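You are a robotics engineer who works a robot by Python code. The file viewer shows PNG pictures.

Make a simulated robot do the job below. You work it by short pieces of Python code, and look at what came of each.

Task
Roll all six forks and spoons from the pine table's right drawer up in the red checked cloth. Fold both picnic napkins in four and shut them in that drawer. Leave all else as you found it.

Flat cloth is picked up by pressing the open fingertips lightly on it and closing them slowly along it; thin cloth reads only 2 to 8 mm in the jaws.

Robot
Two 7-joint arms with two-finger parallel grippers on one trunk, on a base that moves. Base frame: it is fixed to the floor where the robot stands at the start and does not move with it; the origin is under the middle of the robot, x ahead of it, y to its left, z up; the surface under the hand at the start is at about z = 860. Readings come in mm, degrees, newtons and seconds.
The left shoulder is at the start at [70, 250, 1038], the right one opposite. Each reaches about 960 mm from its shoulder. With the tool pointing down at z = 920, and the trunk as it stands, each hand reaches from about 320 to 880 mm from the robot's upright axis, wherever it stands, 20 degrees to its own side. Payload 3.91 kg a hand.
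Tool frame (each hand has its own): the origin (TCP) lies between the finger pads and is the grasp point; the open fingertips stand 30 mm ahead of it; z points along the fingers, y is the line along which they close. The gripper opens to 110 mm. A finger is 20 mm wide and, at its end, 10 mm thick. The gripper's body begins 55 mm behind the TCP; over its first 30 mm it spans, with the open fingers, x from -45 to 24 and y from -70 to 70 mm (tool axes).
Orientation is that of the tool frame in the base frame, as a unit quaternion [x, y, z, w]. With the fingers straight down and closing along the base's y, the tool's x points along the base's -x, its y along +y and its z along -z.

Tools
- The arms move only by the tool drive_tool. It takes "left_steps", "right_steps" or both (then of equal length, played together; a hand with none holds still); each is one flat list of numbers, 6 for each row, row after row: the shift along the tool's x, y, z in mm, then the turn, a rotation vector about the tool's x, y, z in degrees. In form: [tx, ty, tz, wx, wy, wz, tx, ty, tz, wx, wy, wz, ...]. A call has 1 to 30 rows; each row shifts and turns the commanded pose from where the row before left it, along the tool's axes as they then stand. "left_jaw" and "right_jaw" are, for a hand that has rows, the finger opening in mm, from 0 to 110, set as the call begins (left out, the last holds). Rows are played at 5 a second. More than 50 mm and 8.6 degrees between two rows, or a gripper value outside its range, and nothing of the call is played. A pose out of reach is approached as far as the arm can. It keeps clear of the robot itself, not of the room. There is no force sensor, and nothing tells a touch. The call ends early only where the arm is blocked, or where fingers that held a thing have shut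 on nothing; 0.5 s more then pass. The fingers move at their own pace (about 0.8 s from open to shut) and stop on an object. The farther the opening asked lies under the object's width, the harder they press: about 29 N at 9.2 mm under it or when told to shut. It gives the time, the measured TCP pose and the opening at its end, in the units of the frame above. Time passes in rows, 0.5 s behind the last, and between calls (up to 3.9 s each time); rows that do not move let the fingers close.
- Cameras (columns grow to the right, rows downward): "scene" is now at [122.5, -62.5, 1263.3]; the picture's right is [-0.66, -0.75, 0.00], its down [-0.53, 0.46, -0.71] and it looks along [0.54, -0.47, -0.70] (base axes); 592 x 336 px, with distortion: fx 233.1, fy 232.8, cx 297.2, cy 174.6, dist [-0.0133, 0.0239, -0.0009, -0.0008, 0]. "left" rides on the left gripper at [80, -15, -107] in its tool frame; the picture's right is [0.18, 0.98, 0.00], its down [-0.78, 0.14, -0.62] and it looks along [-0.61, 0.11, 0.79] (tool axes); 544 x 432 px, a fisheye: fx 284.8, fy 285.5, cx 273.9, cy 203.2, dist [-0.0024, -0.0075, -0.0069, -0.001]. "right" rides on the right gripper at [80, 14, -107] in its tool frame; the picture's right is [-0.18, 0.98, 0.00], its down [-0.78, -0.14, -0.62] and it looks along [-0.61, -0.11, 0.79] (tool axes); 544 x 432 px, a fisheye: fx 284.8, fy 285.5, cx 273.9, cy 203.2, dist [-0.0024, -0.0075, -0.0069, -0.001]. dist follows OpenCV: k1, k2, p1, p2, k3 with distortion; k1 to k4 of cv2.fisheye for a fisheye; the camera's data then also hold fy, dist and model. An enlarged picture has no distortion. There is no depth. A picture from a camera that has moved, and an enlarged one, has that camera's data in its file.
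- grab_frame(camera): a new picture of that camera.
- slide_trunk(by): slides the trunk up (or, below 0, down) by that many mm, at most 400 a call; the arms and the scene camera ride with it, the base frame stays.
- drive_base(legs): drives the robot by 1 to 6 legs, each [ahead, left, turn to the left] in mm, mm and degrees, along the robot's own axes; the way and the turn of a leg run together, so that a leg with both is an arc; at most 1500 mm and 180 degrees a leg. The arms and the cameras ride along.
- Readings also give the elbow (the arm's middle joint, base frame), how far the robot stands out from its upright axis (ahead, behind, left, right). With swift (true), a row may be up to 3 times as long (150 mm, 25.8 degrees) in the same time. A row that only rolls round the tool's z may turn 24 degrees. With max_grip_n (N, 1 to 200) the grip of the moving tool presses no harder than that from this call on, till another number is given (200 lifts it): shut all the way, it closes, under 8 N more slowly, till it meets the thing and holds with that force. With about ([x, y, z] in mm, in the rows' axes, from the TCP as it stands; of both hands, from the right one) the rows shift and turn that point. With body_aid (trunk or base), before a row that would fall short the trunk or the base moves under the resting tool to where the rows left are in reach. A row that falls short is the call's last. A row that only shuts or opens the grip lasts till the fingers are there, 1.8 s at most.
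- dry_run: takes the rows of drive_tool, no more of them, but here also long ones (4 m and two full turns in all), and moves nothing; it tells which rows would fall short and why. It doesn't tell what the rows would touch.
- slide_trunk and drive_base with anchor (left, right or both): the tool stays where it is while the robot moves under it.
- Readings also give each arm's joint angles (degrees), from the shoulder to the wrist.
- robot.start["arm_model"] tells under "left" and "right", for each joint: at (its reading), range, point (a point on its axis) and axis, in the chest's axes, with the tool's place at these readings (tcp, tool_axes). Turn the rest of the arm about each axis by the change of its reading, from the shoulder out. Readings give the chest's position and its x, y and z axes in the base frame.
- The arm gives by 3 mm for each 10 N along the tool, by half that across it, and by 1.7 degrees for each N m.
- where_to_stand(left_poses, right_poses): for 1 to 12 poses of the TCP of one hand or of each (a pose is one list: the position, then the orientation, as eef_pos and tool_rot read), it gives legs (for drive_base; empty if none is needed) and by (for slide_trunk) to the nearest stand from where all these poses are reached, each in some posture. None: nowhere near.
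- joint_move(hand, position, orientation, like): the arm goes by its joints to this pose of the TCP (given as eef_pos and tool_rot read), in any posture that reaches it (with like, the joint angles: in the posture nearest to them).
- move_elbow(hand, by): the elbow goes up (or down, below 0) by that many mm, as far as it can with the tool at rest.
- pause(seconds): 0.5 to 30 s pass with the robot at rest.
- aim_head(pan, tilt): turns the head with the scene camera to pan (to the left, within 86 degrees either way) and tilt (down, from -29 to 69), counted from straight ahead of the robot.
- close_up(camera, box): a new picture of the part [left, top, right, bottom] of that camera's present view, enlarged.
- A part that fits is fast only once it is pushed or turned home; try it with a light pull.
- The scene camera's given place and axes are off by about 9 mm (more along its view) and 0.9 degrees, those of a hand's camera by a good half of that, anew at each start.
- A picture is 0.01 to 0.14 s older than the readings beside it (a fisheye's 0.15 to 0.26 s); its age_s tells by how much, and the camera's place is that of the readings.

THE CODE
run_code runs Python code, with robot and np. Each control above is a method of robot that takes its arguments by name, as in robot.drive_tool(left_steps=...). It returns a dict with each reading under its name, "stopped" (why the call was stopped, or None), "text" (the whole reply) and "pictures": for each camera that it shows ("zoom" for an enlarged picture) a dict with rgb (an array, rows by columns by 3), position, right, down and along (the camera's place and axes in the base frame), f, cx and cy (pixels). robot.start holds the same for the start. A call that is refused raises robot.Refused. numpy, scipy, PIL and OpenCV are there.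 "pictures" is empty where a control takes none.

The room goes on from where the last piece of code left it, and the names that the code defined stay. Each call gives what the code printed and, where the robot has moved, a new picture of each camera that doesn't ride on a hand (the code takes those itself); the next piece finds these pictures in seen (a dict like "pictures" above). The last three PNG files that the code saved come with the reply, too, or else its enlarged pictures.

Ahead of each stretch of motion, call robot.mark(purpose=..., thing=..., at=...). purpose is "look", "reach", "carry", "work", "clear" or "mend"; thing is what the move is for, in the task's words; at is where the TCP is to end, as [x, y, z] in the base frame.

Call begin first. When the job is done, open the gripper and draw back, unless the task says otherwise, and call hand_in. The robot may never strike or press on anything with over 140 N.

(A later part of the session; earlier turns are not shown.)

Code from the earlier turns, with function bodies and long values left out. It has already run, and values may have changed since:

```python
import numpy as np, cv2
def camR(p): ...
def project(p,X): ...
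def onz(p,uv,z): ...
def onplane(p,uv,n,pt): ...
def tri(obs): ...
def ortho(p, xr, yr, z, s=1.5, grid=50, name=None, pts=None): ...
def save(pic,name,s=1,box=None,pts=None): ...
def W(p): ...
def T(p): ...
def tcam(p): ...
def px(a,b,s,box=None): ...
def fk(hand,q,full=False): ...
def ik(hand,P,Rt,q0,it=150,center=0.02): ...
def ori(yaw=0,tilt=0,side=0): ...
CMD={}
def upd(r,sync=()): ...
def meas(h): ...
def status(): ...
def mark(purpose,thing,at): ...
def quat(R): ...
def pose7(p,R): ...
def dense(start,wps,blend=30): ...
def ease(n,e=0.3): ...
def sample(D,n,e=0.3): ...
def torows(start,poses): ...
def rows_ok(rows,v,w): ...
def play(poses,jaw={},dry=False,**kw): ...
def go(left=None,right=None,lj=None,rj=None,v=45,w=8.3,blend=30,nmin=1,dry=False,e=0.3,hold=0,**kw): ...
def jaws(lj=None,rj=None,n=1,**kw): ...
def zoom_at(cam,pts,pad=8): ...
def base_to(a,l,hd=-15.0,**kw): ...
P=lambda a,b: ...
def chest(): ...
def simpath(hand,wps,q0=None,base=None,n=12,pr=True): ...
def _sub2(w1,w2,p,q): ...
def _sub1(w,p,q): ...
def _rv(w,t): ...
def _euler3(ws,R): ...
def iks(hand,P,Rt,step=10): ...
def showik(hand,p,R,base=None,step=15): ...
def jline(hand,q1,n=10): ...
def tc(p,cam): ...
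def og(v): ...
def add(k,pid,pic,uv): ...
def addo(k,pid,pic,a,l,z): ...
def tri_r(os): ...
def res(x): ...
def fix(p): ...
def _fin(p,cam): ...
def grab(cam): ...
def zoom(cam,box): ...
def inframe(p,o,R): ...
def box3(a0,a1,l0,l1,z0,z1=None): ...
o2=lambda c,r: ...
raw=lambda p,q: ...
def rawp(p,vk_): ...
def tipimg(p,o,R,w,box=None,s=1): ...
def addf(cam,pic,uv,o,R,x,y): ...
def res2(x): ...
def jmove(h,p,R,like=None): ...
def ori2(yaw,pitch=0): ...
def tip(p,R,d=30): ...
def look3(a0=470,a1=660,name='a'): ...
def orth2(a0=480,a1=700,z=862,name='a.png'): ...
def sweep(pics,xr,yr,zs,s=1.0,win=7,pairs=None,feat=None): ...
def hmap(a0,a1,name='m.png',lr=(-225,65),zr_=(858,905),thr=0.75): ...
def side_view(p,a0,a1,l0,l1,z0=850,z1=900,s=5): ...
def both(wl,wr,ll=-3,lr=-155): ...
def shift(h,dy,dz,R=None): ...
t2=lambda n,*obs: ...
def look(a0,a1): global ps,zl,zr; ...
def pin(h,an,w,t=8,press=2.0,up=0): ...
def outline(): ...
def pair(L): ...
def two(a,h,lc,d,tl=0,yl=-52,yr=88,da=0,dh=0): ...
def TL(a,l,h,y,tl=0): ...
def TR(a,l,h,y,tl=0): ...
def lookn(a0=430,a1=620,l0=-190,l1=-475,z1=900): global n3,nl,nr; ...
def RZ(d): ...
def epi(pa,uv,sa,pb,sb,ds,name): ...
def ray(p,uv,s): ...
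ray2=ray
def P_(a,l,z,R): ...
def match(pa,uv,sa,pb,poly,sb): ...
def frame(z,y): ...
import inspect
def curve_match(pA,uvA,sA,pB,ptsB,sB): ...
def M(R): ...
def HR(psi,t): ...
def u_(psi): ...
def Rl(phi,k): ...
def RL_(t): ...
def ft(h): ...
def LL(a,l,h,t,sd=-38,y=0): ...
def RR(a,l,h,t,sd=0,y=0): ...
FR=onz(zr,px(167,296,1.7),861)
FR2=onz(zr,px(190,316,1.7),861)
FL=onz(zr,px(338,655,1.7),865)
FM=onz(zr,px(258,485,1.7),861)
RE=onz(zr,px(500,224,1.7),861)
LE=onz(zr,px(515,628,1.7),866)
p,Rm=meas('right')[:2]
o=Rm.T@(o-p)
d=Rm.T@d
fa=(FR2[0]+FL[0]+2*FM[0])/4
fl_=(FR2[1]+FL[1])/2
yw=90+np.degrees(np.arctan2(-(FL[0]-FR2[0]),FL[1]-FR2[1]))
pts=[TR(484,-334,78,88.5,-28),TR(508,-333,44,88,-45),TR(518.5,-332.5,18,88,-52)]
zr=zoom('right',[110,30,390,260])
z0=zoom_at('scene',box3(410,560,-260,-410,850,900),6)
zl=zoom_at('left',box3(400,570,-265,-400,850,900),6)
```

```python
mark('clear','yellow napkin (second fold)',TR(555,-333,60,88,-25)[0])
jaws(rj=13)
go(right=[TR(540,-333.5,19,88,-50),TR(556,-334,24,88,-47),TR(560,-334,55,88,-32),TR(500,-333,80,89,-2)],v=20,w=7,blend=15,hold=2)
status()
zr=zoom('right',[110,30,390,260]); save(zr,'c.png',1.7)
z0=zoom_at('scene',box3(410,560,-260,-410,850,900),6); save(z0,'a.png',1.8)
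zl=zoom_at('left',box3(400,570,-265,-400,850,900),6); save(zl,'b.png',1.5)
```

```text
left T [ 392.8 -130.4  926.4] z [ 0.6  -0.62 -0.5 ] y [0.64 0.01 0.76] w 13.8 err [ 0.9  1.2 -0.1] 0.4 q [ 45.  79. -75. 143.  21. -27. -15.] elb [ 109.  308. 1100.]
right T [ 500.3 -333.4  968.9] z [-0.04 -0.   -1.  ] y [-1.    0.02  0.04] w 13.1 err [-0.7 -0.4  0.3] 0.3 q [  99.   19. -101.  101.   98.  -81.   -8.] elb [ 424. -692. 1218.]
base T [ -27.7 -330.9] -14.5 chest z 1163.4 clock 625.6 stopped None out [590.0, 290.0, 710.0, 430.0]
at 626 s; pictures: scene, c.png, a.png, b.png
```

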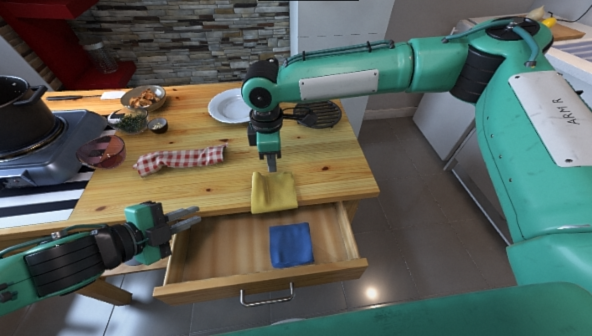

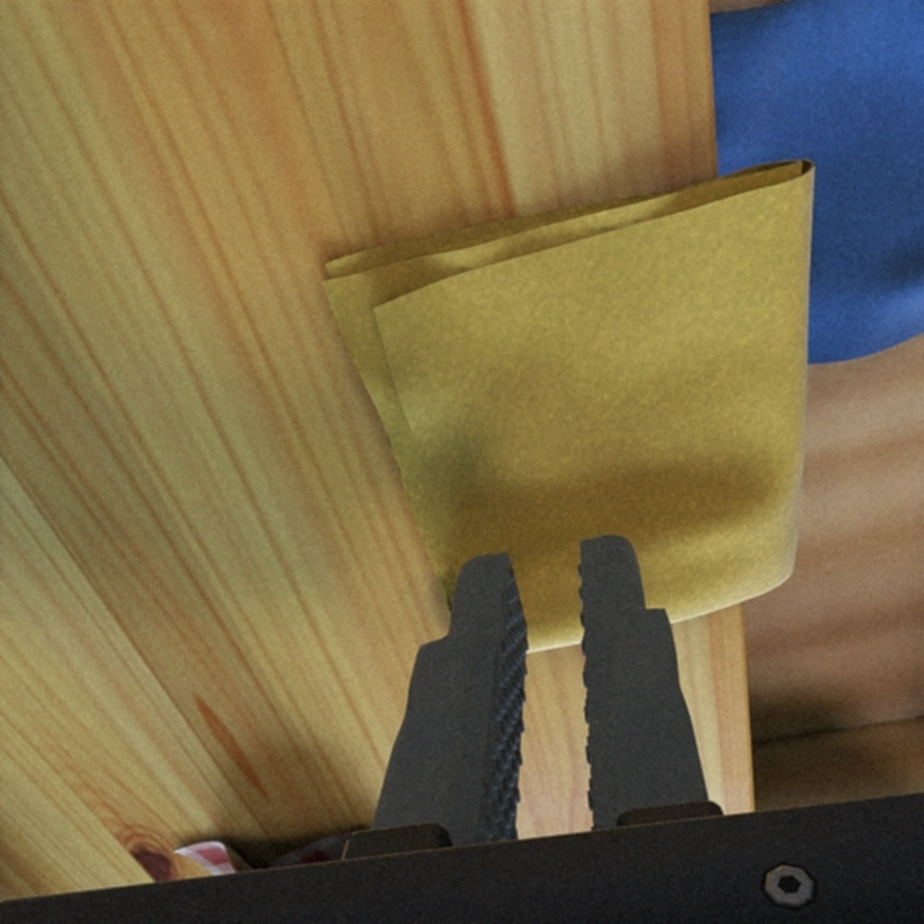

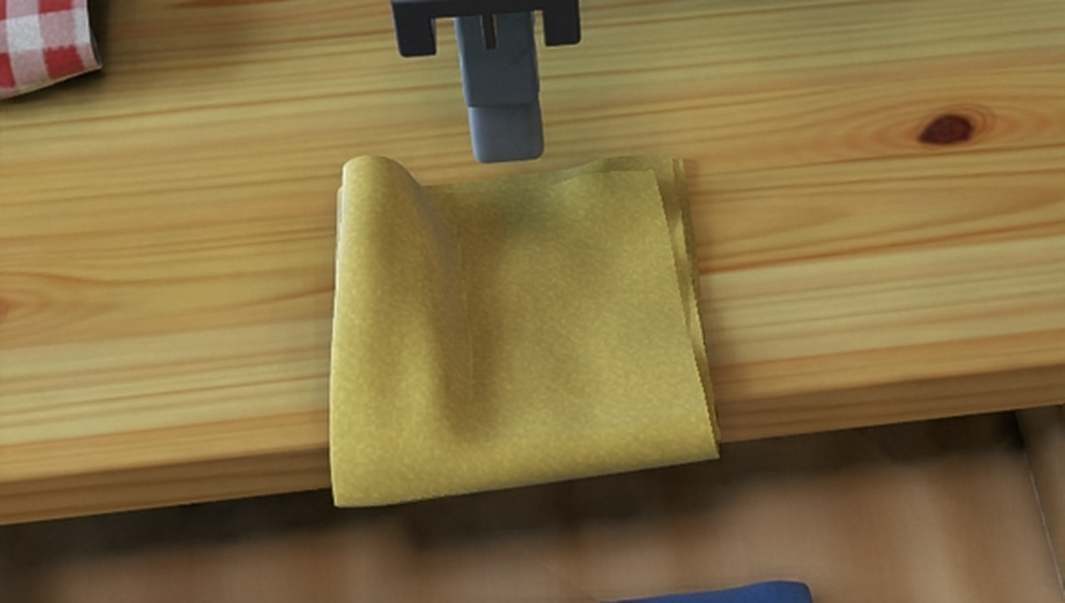

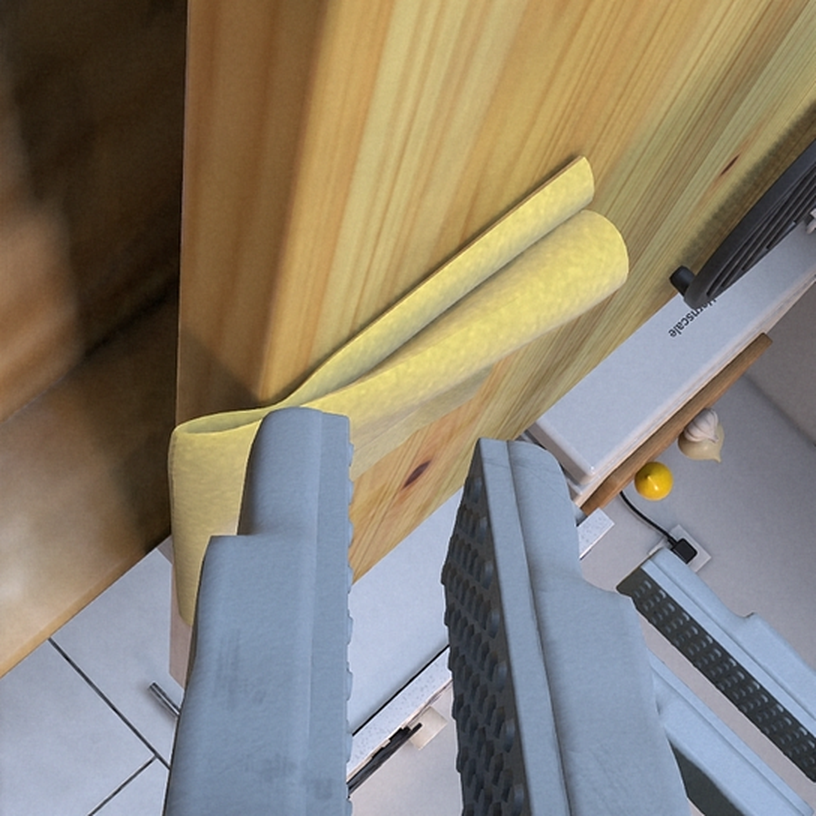

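```python
CL=t2('creaseL',(z0,(336,503),1.8),(zl,(176,432),1.5)); CR=t2('creaseR',(z0,(719,457),1.8),(zr,(812,170),1.7)); CL2=t2('creaseL2',(z0,(336,503),1.8),(zr,(792,574),1.7))
for uv in [(585,157),(590,208),(628,270)]:
    o,d=ray2(zl,uv,1.5); print((o+d*(-278-o[1])/d[1]).round(1))
zb=zoom_at('left',box3(300,450,-285,-420,730,770),6); save(zb,'b.png',1.5)
zs=zoom_at('scene',box3(280,480,-60,-520,730,770),2); save(zs,'a.png',1.8)
```

```text
creaseL [ 429.4 -268.5  851.7] [1.5, 1.5]
creaseR [ 423.  -388.2  862.2] [1.1, 1.1]
creaseL2 [ 425.9 -269.9  853.4] [1.1, 1.1]
[ 554.3 -278.   860.2]
[ 545.5 -278.   870.5]
[ 541.1 -278.   887.6]
at 626 s; pictures: b.png, a.png
```

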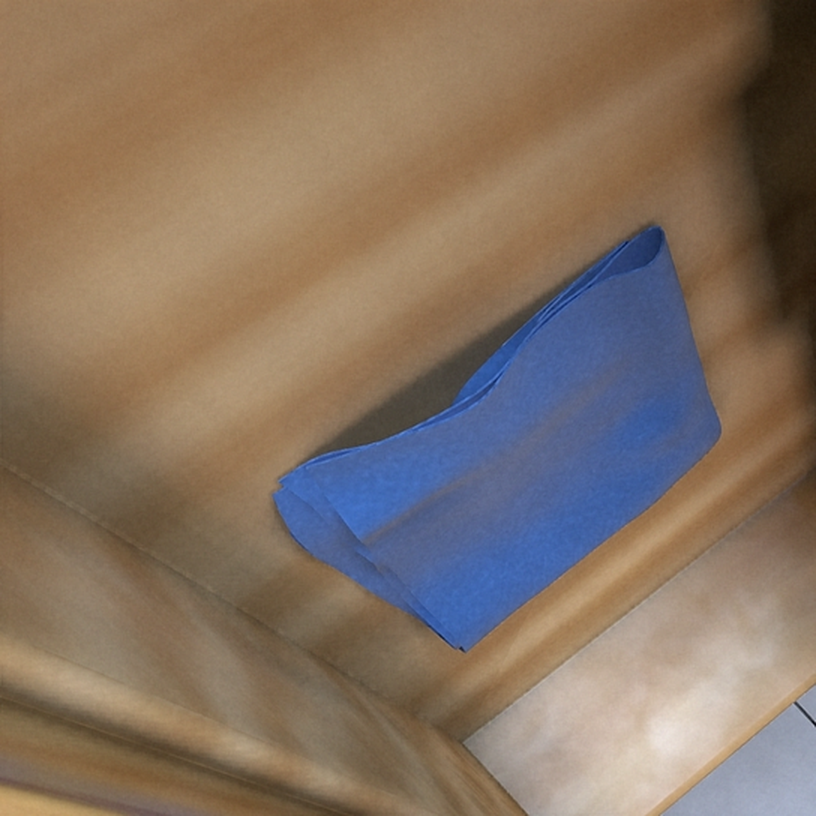

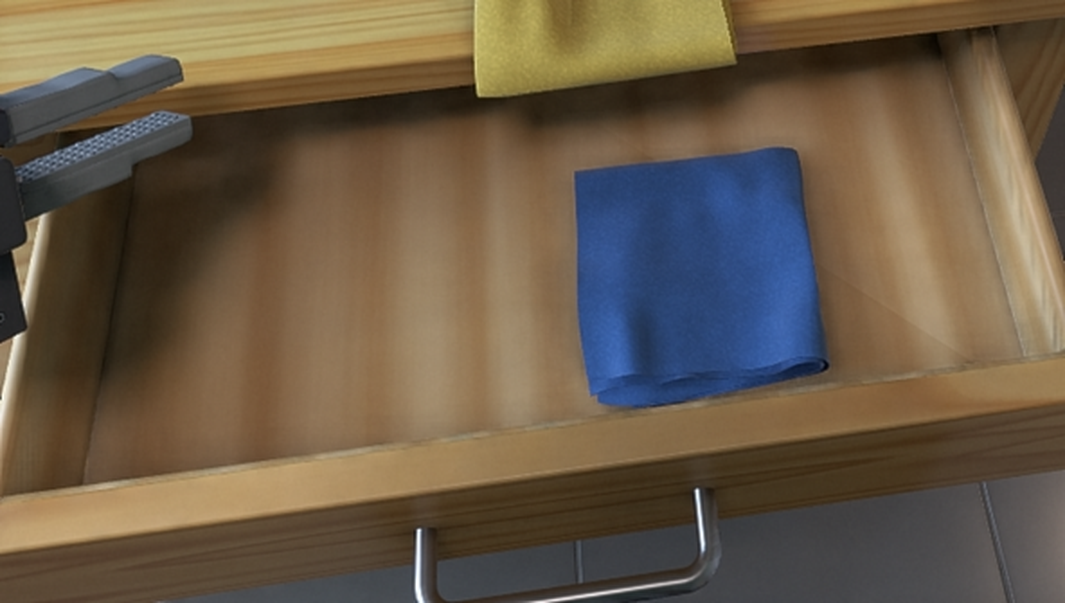

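```python
zb=zoom_at('left',box3(305,400,-285,-340,730,760),2); save(zb,'b.png',1.8)
zs=zoom_at('scene',box3(300,400,-285,-420,730,760),1); save(zs,'a.png',1.8)
zr2=zoom_at('right',box3(300,450,-285,-420,730,760),2); save(zr2,'c.png',1.7)
```

```text
at 626 s; pictures: b.png, a.png, c.png
```

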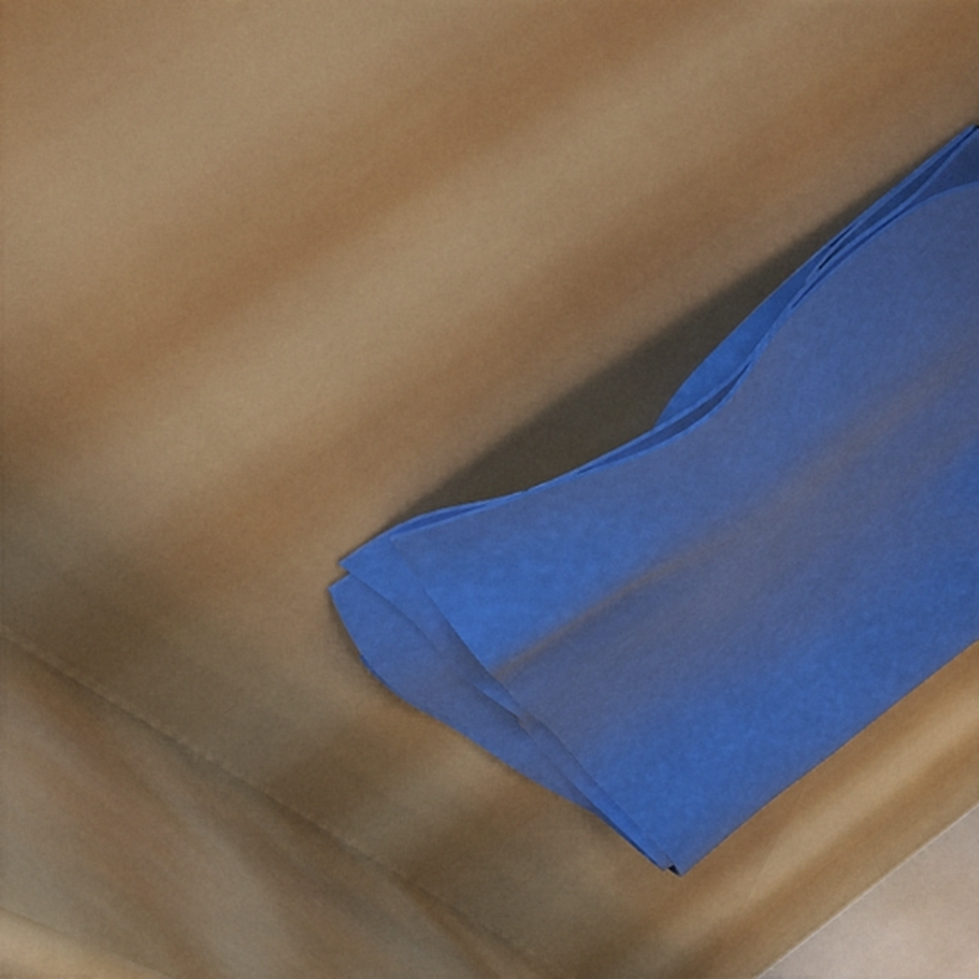

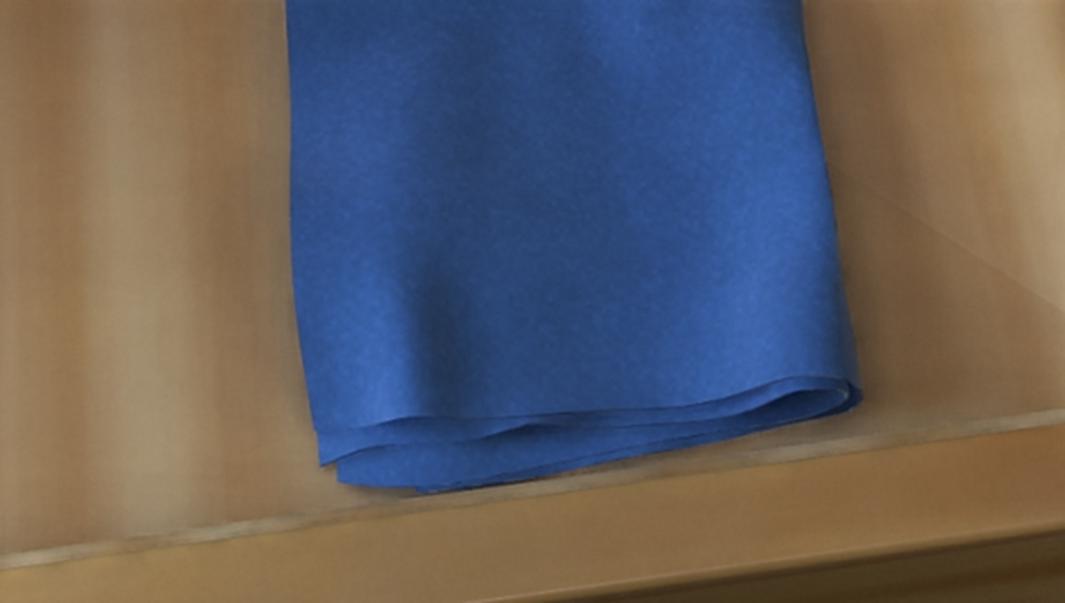

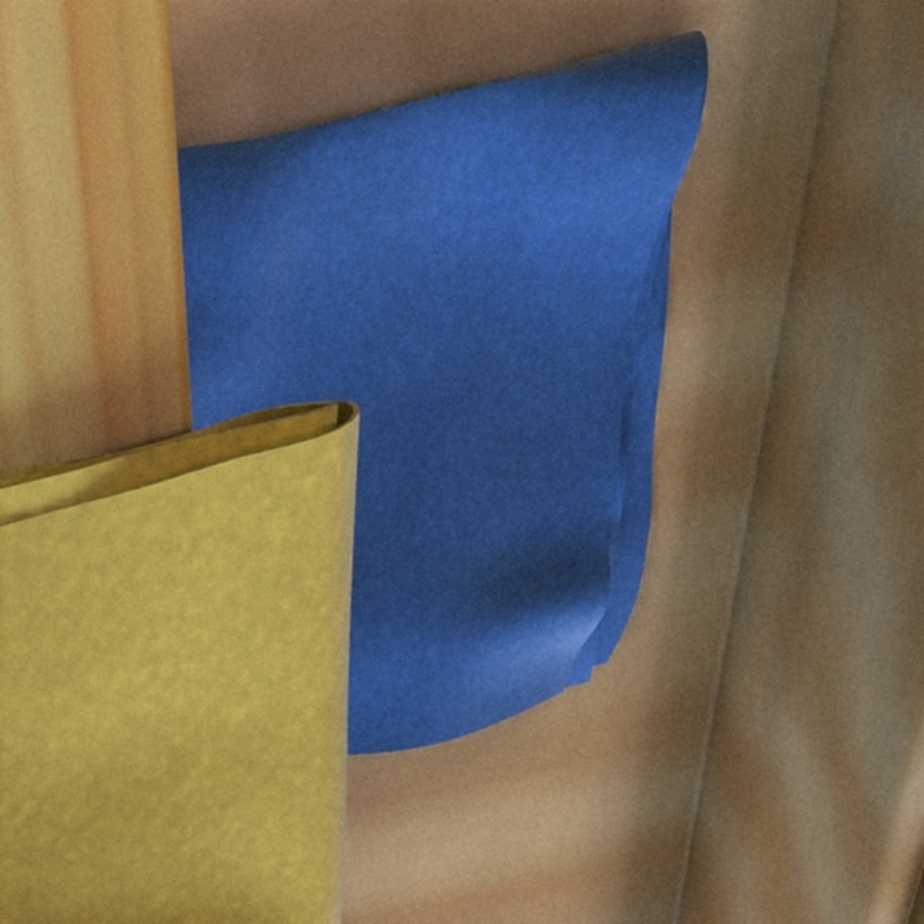

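```python
R0_=ori(0)
mark('mend','blue napkin (tucked corner)',P_(366,-385,732,R0_)[0])
go(right=[TR(430,-355,66,55),TR(378,-378,15,12),P_(366,-385,825,R0_),P_(366,-385,742,R0_)],rj=30,v=38,w=8.3,blend=20)
go(right=[P_(366,-385,733,R0_)],v=4,hold=1)
status()
zb=zoom_at('left',box3(305,440,-285,-440,730,760),2); save(zb,'b.png',1.6)
r=grab('right'); save(r,'r.png',1.6)
```

```text
left T [ 392.7 -130.4  926.5] z [ 0.61 -0.62 -0.5 ] y [0.64 0.01 0.77] w 13.8 err [0.8 1.1 0. ] 0.5 q [ 44.  79. -75. 143.  21. -27. -15.] elb [ 109.  308. 1101.]
right T [ 364.6 -386.1  763.3] z [ 0. -0. -1.] y [ 0.  1. -0.] w 30.2 err [-1.4 -1.1  0.3] 0.2 q [  83.   23. -118.  118.   68.  -67.  102.] elb [ 415. -719. 1109.]
base T [ -27.7 -330.9] -14.5 chest z 1165.1 clock 630.1 stopped None out [520.0, 290.0, 710.0, 470.0]
at 630 s; pictures: scene, b.png, r.png
```

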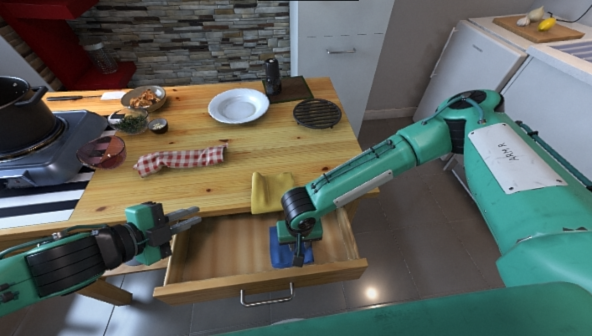

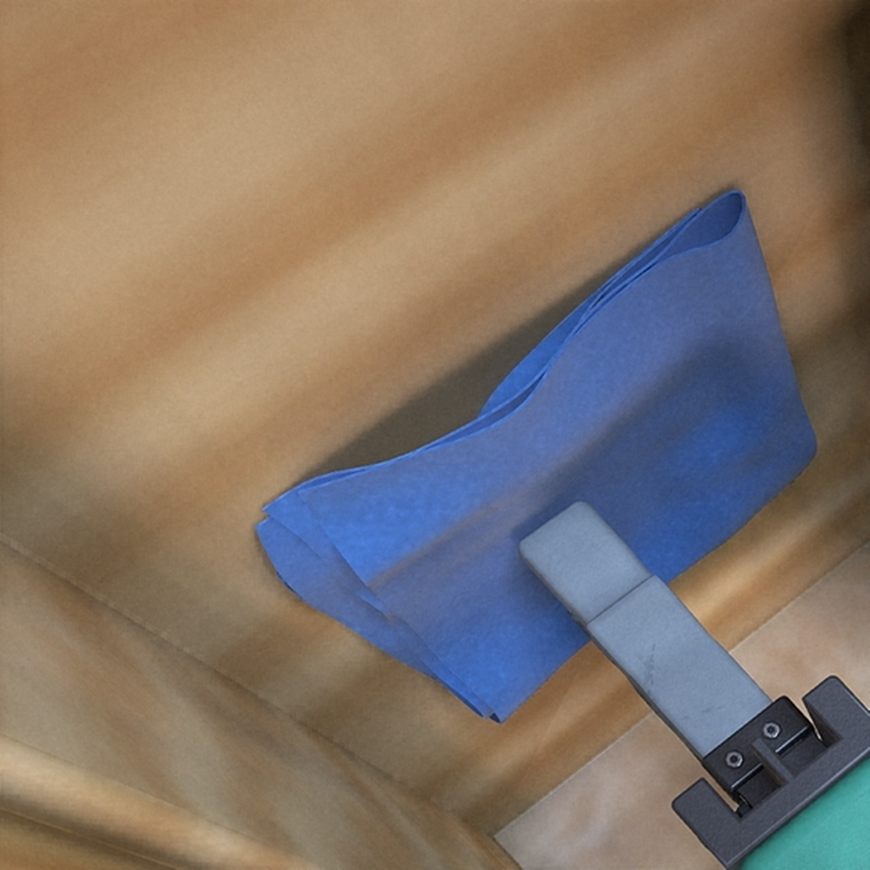

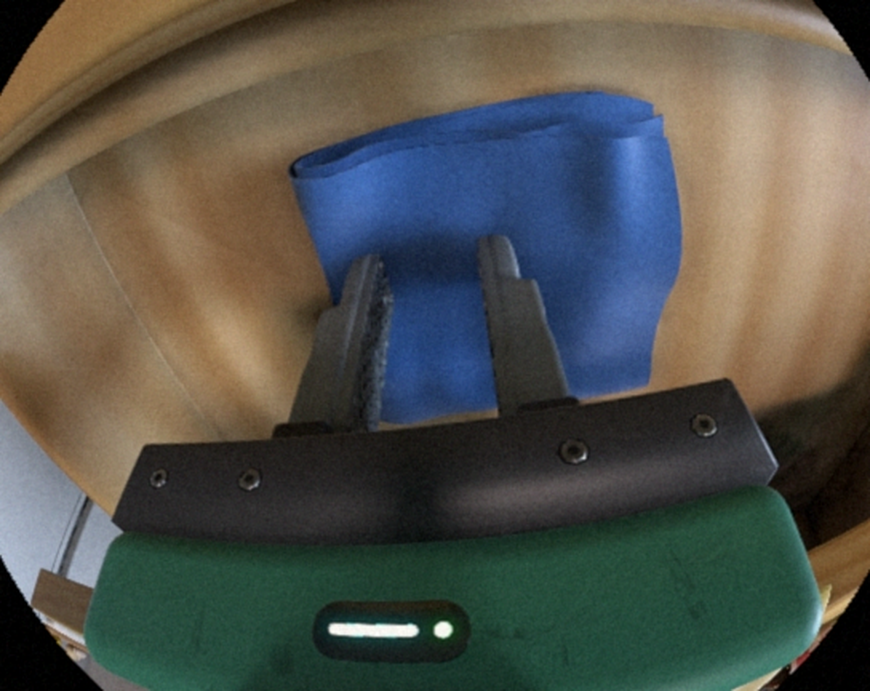

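```python
for zz in (731,729.5,728):
    go(right=[P_(366,-385,zz,R0_)],v=3)
    e=meas('right')[0][2]-CMD['right'][0][2]; print(zz,round(e,2))
    if e>1.1: break
zp=zz
if e>1.1:
    mark('mend','blue napkin (slide it so the corner rolls out)',P_(376,-455,zp,R0_)[0])
    go(right=[P_(376,-455,zp,R0_)],v=10,hold=1)
status()
zb=zoom_at('left',box3(305,460,-285,-490,730,760),2); save(zb,'b.png',1.6)
r=grab('right'); save(r,'r.png',1.6)
```

```text
731 0.7
729.5 1.7
left T [ 392.7 -130.5  926.5] z [ 0.61 -0.62 -0.5 ] y [0.64 0.01 0.77] w 13.8 err [0.8 1.  0. ] 0.5 q [ 45.  79. -75. 143.  21. -27. -15.] elb [ 109.  308. 1101.]
right T [ 374.4 -456.   761.4] z [ 0. -0. -1.] y [ 0.  1. -0.] w 30.1 err [-1.6 -1.   1.9] 0.2 q [  84.   33. -122.  122.   66.  -64.   96.] elb [ 385. -785. 1122.]
base T [ -27.7 -330.9] -14.5 chest z 1165.1 clock 633.5 stopped None out [490.0, 290.0, 710.0, 540.0]
at 634 s; pictures: scene, b.png, r.png
```

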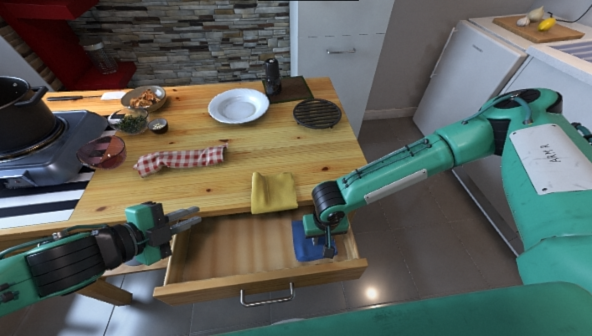

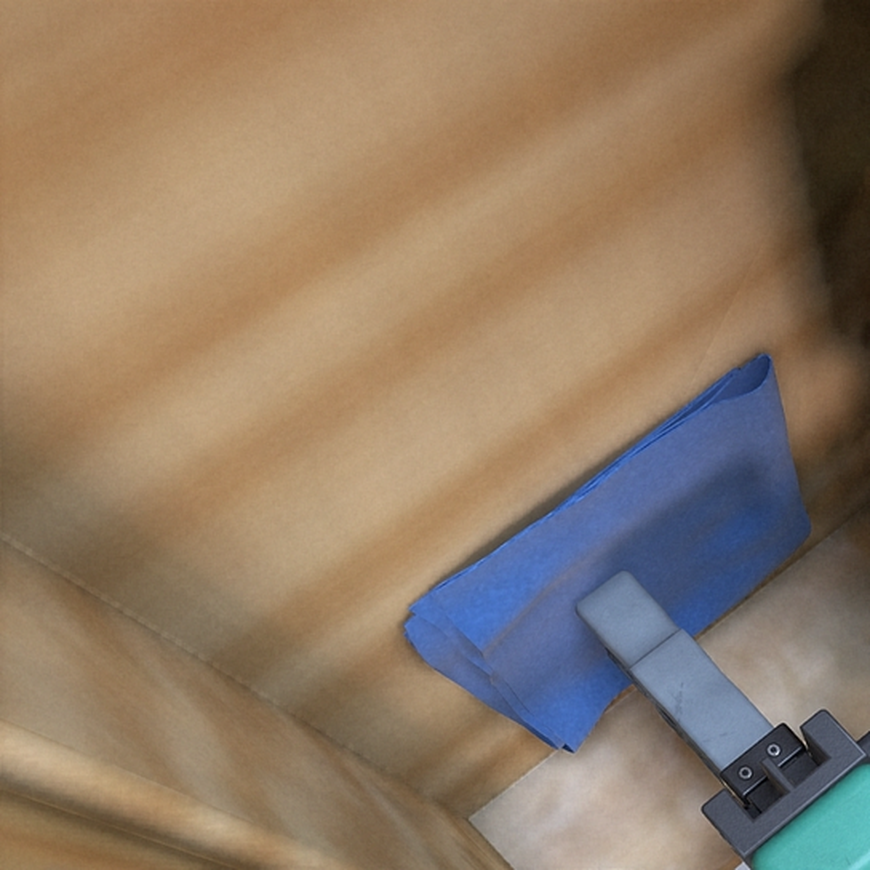

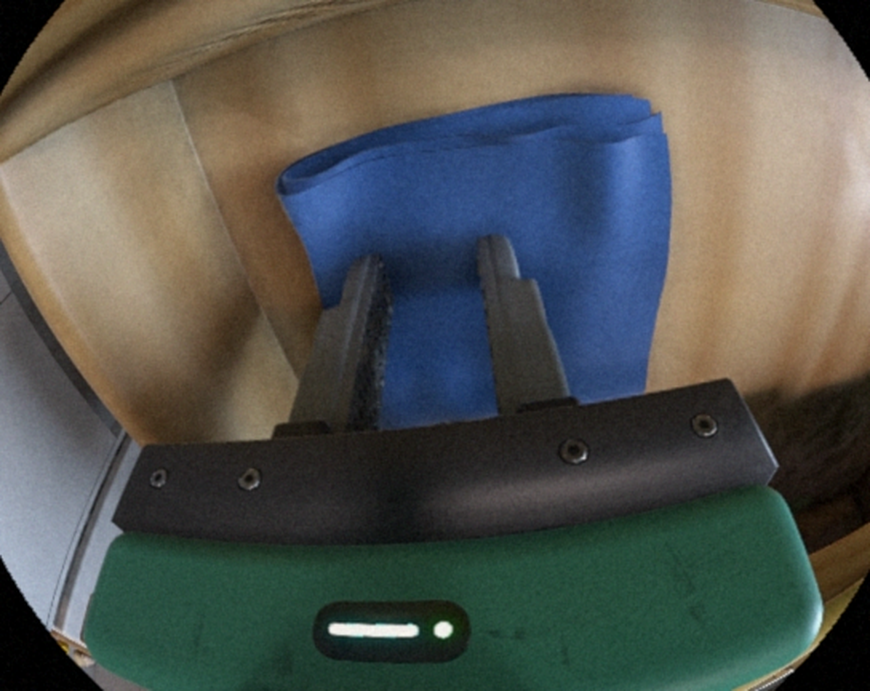

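```python
zb=zoom_at('left',box3(318,410,-360,-400,730,745),1); save(zb,'b.png',1.8)
zr2=zoom('right',[320,40,440,160]); save(zr2,'c.png',1.7)
zs=zoom_at('scene',box3(310,460,-350,-440,730,750),1); save(zs,'a.png',1.8)
```

```text
at 634 s; pictures: b.png, c.png, a.png
```

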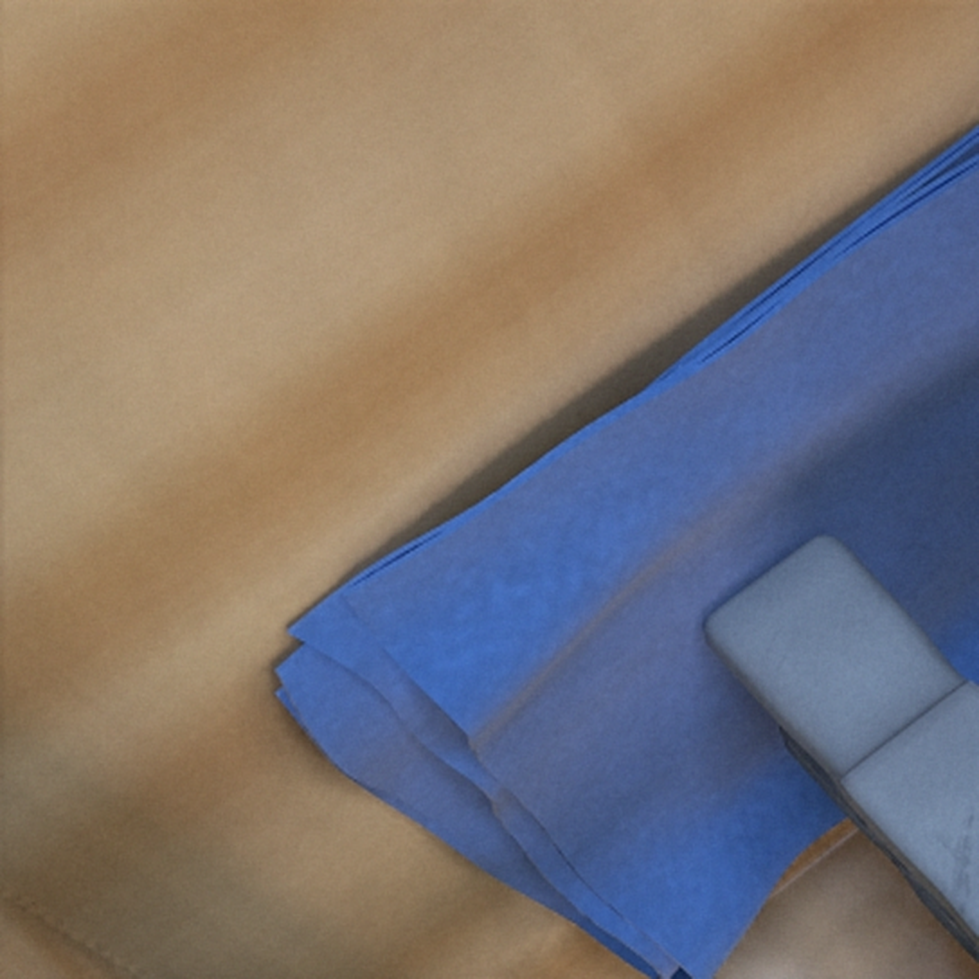

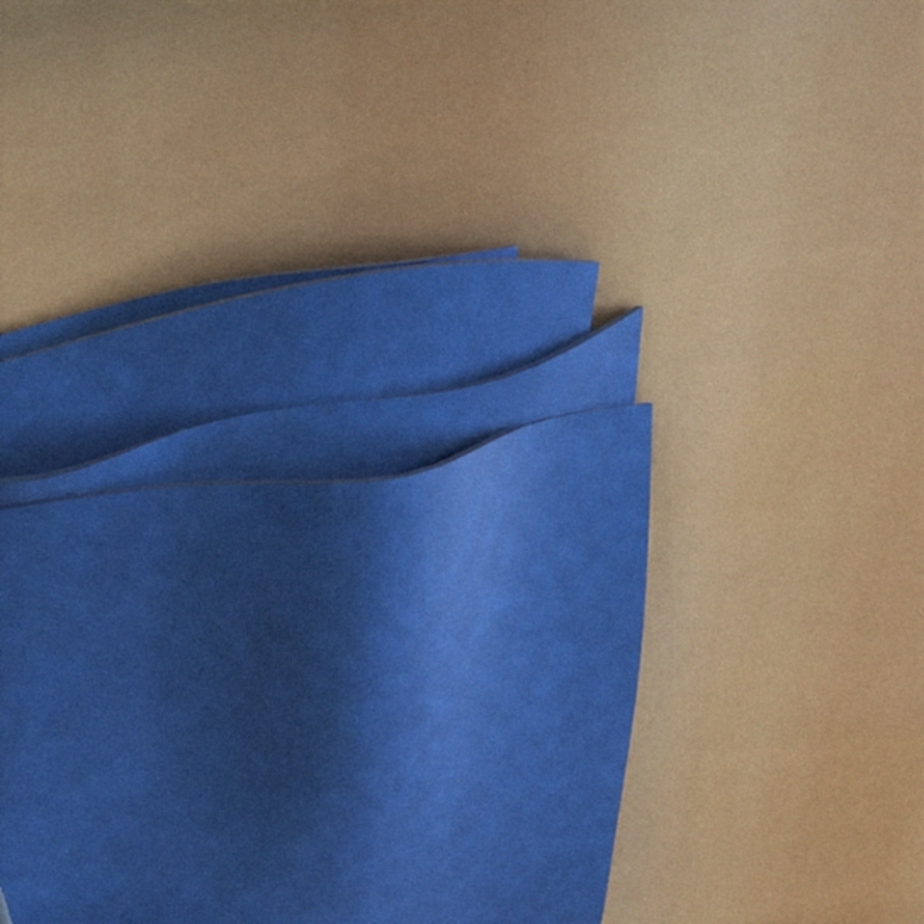

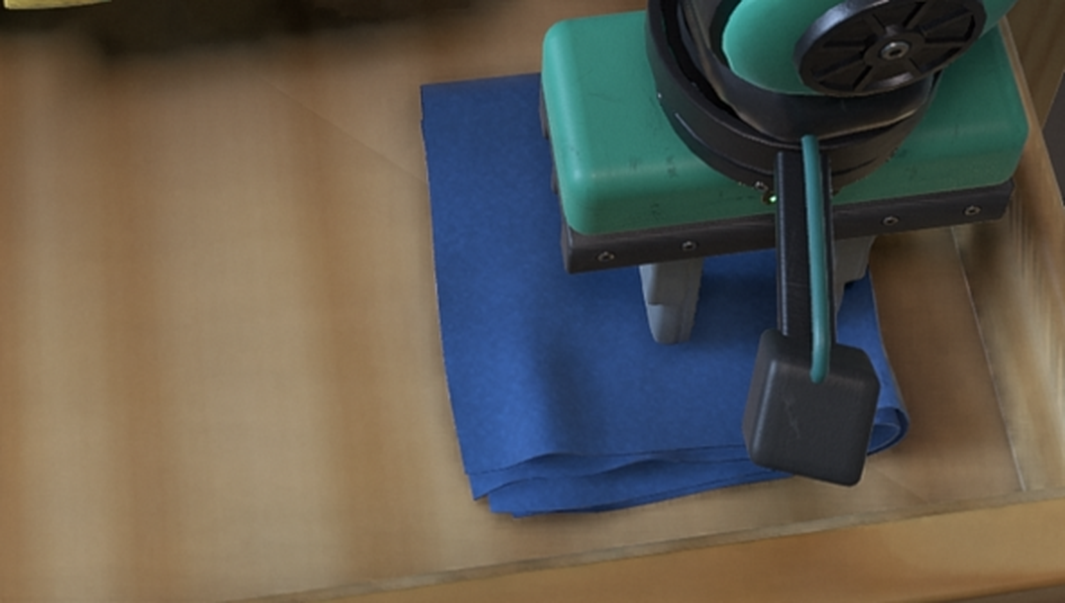

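```python
lc=-329; Rg=RZ(-1.5)@ori(90,62)
mark('clear','blue napkin',P_(376,-455,800,R0_)[0])
go(right=[P_(376,-455,750,R0_)],v=22)
mark('reach','yellow napkin (crease)',P_(446,lc,870,Rg)[0])
go(right=[P_(374,-450,815,ori(3)),P_(376,-420,872,ori(28,14)),P_(392,-362,888,ori(68,42)),P_(416,lc,872,RZ(-1.5)@ori(90,59)),P_(422,lc,856,Rg)],rj=46,v=38,w=8.3,blend=15)
go(right=[P_(449,lc,856,Rg)],v=12,hold=1)
status()
zr=zoom('right',[160,60,390,260]); save(zr,'c.png',1.5)
zl=zoom_at('left',box3(400,470,-275,-400,830,880),6); save(zl,'b.png',1.5)
```

```text
left T [ 392.9 -130.8  926.5] z [ 0.6  -0.62 -0.5 ] y [0.64 0.01 0.76] w 13.8 err [1.  0.8 0. ] 0.4 q [ 45.  79. -75. 143.  21. -27. -15.] elb [ 109.  308. 1100.]
right T [ 422.2 -329.5  870.3] z [ 0.88 -0.03 -0.47] y [-0.47  0.01 -0.88] w 46.2 err [-0.4 -1.2  0.2] 0.1 q [ 101.   -8. -137.  126.   33.  -99.   63.] elb [ 431. -508. 1229.]
base T [ -27.7 -330.9] -14.5 chest z 1164.9 clock 639.5 stopped None out [540.0, 290.0, 710.0, 320.0]
at 640 s; pictures: scene, c.png, b.png
```

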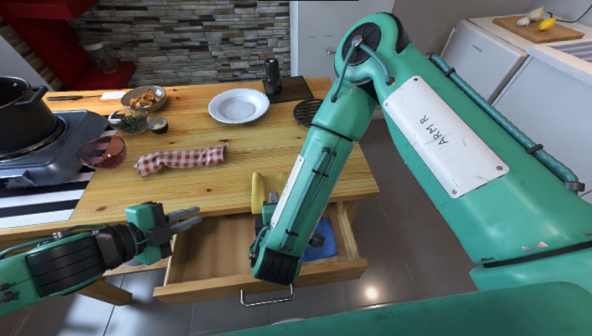

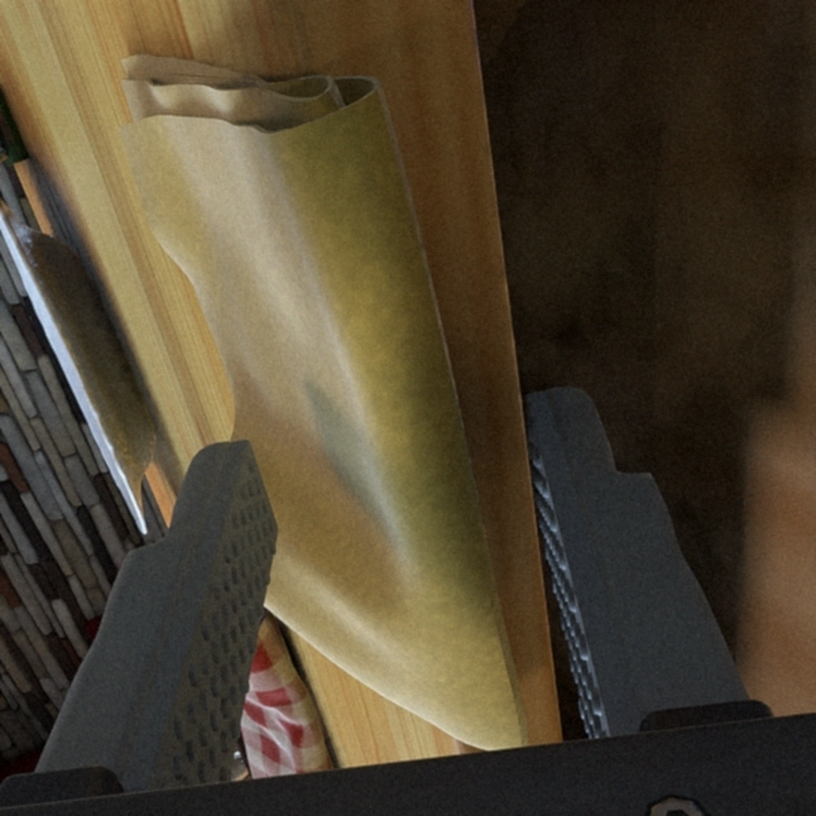

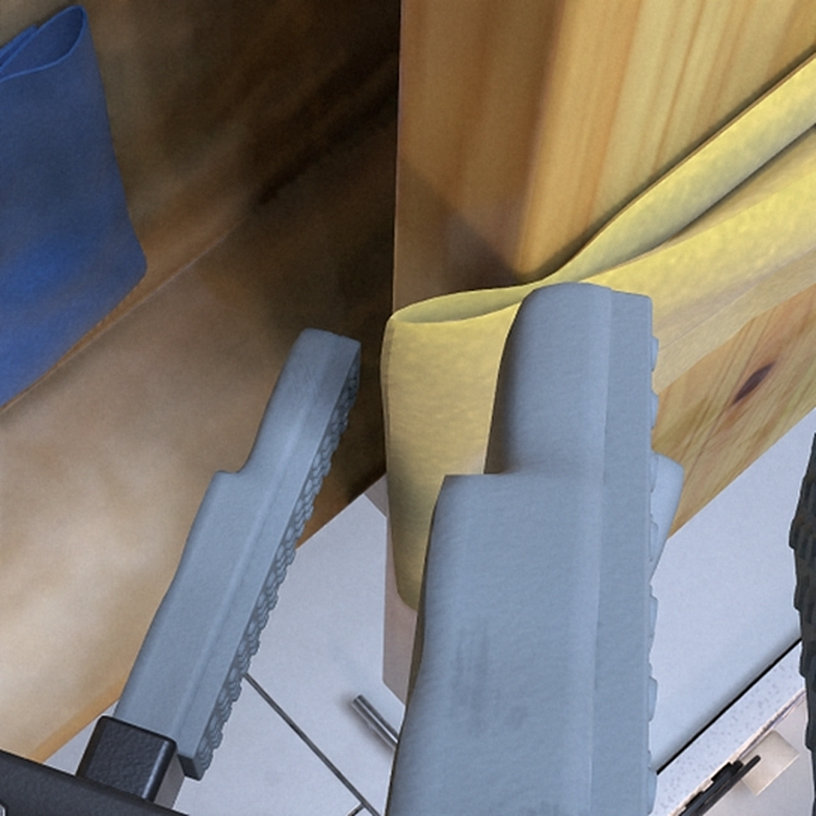

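```python
go(right=[P_(450,lc,868,Rg),P_(451,lc,876,Rg)],v=8,blend=4)
go(right=[P_(451,lc,877,Rg)],rj=0,max_grip_n=7,v=1,hold=3)
jaws(rj=0,max_grip_n=25)
status()
zr=zoom('right',[160,60,390,260]); save(zr,'c.png',1.5)
z0=zoom_at('scene',box3(410,560,-260,-410,850,900),6); save(z0,'a.png',1.5)
```

```text
left T [ 392.7 -130.4  926.5] z [ 0.6  -0.62 -0.5 ] y [0.64 0.01 0.77] w 13.8 err [0.8 1.1 0. ] 0.5 q [ 45.  79. -75. 143.  21. -27. -15.] elb [ 109.  308. 1100.]
right T [ 424.3 -329.1  890.9] z [ 0.88 -0.02 -0.47] y [-0.47  0.01 -0.88] w 8.5 err [-0.2 -0.8 -0.2] 0.2 q [ 104.   -7. -134.  127.   34.  -98.   61.] elb [ 431. -518. 1246.]
base T [ -27.7 -330.9] -14.5 chest z 1164.9 clock 645.4 stopped None out [540.0, 290.0, 710.0, 310.0]
at 645 s; pictures: scene, c.png, a.png
```

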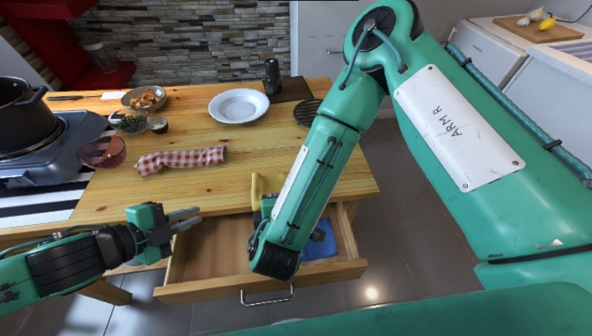

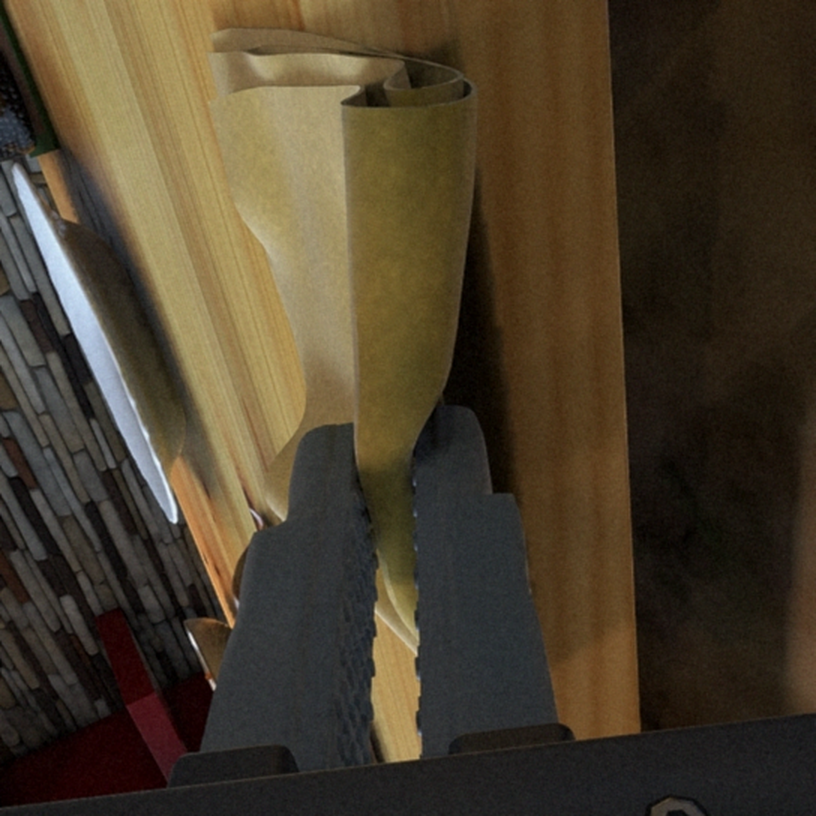

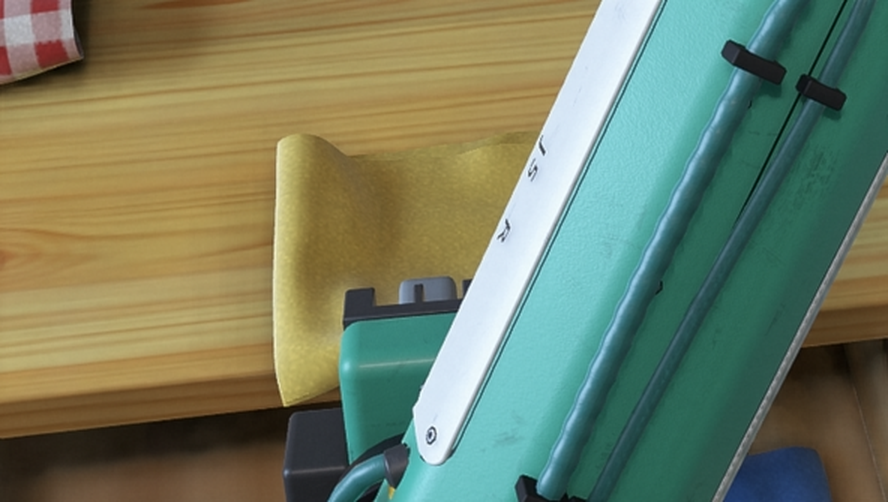

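```python
zr=zoom('right',[230,130,320,240]); save(zr,'c.png',1.7)
zl=zoom_at('left',box3(415,470,-275,-390,850,900),6); save(zl,'b.png',1.5)
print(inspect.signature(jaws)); 
res=robot.grab_frame(camera='right'); print({k:v for k,v in res.items() if k not in('pictures','text')}); print(res['text'][:800])
```

```text
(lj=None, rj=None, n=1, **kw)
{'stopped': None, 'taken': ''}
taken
at 645 s; pictures: c.png, b.png
```

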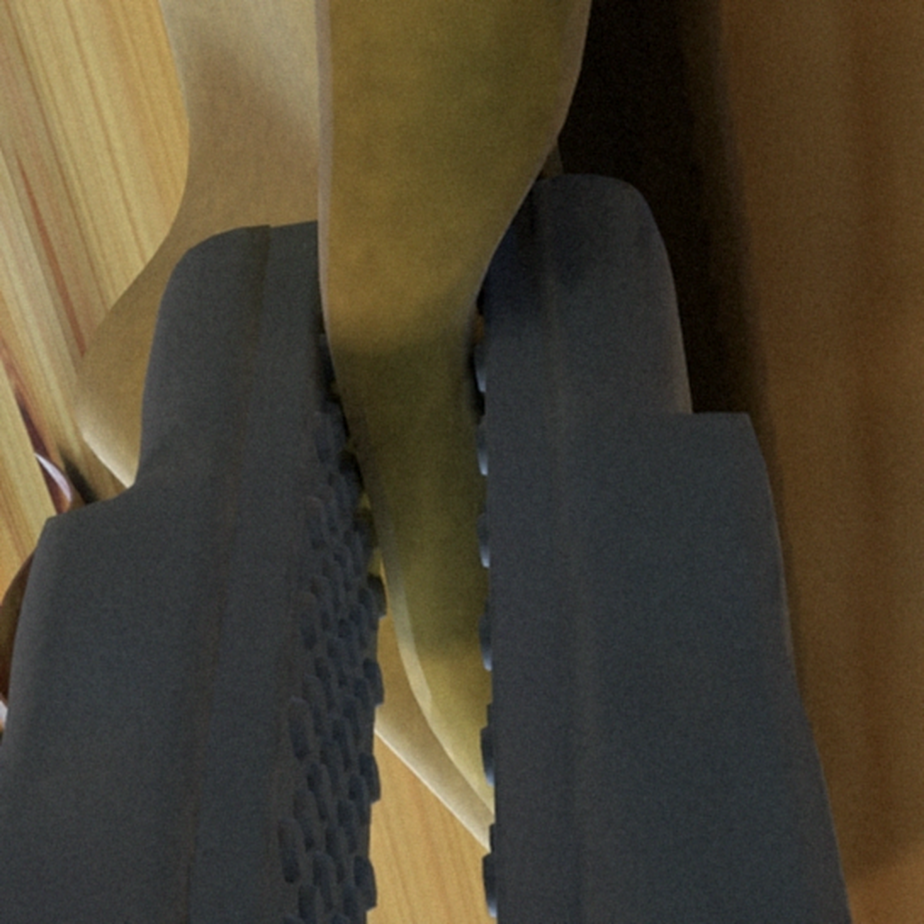

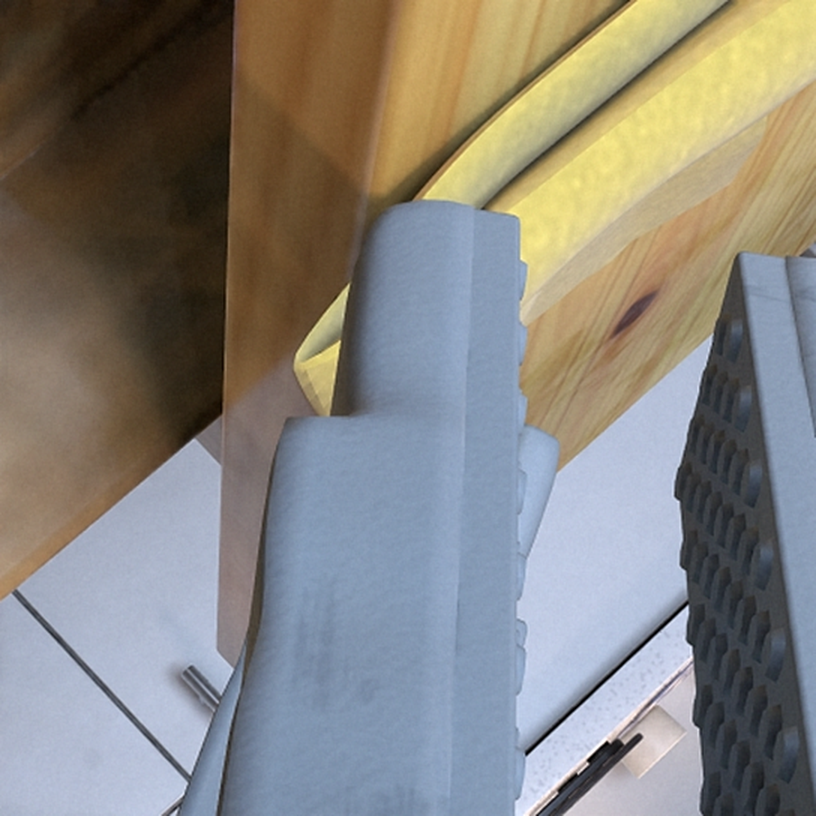

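```python
mark('work','yellow napkin (press the crease flat in the fingers)',CMD['right'][0])
jaws(rj=0,max_grip_n=60)
status()
zr=zoom('right',[160,60,390,260]); save(zr,'c.png',1.5)
```

```text
left T [ 392.7 -130.4  926.5] z [ 0.6  -0.62 -0.5 ] y [0.64 0.01 0.77] w 13.8 err [0.8 1.1 0. ] 0.5 q [ 45.  79. -75. 143.  21. -27. -15.] elb [ 109.  308. 1100.]
right T [ 424.1 -329.   891.1] z [ 0.88 -0.02 -0.47] y [-0.47  0.01 -0.88] w 8.5 err [-0.4 -0.7  0. ] 0.2 q [ 104.   -7. -134.  127.   34.  -98.   61.] elb [ 431. -518. 1246.]
base T [ -27.7 -330.9] -14.5 chest z 1164.9 clock 645.7 stopped None out [540.0, 290.0, 710.0, 310.0]
at 646 s; pictures: scene, c.png
```

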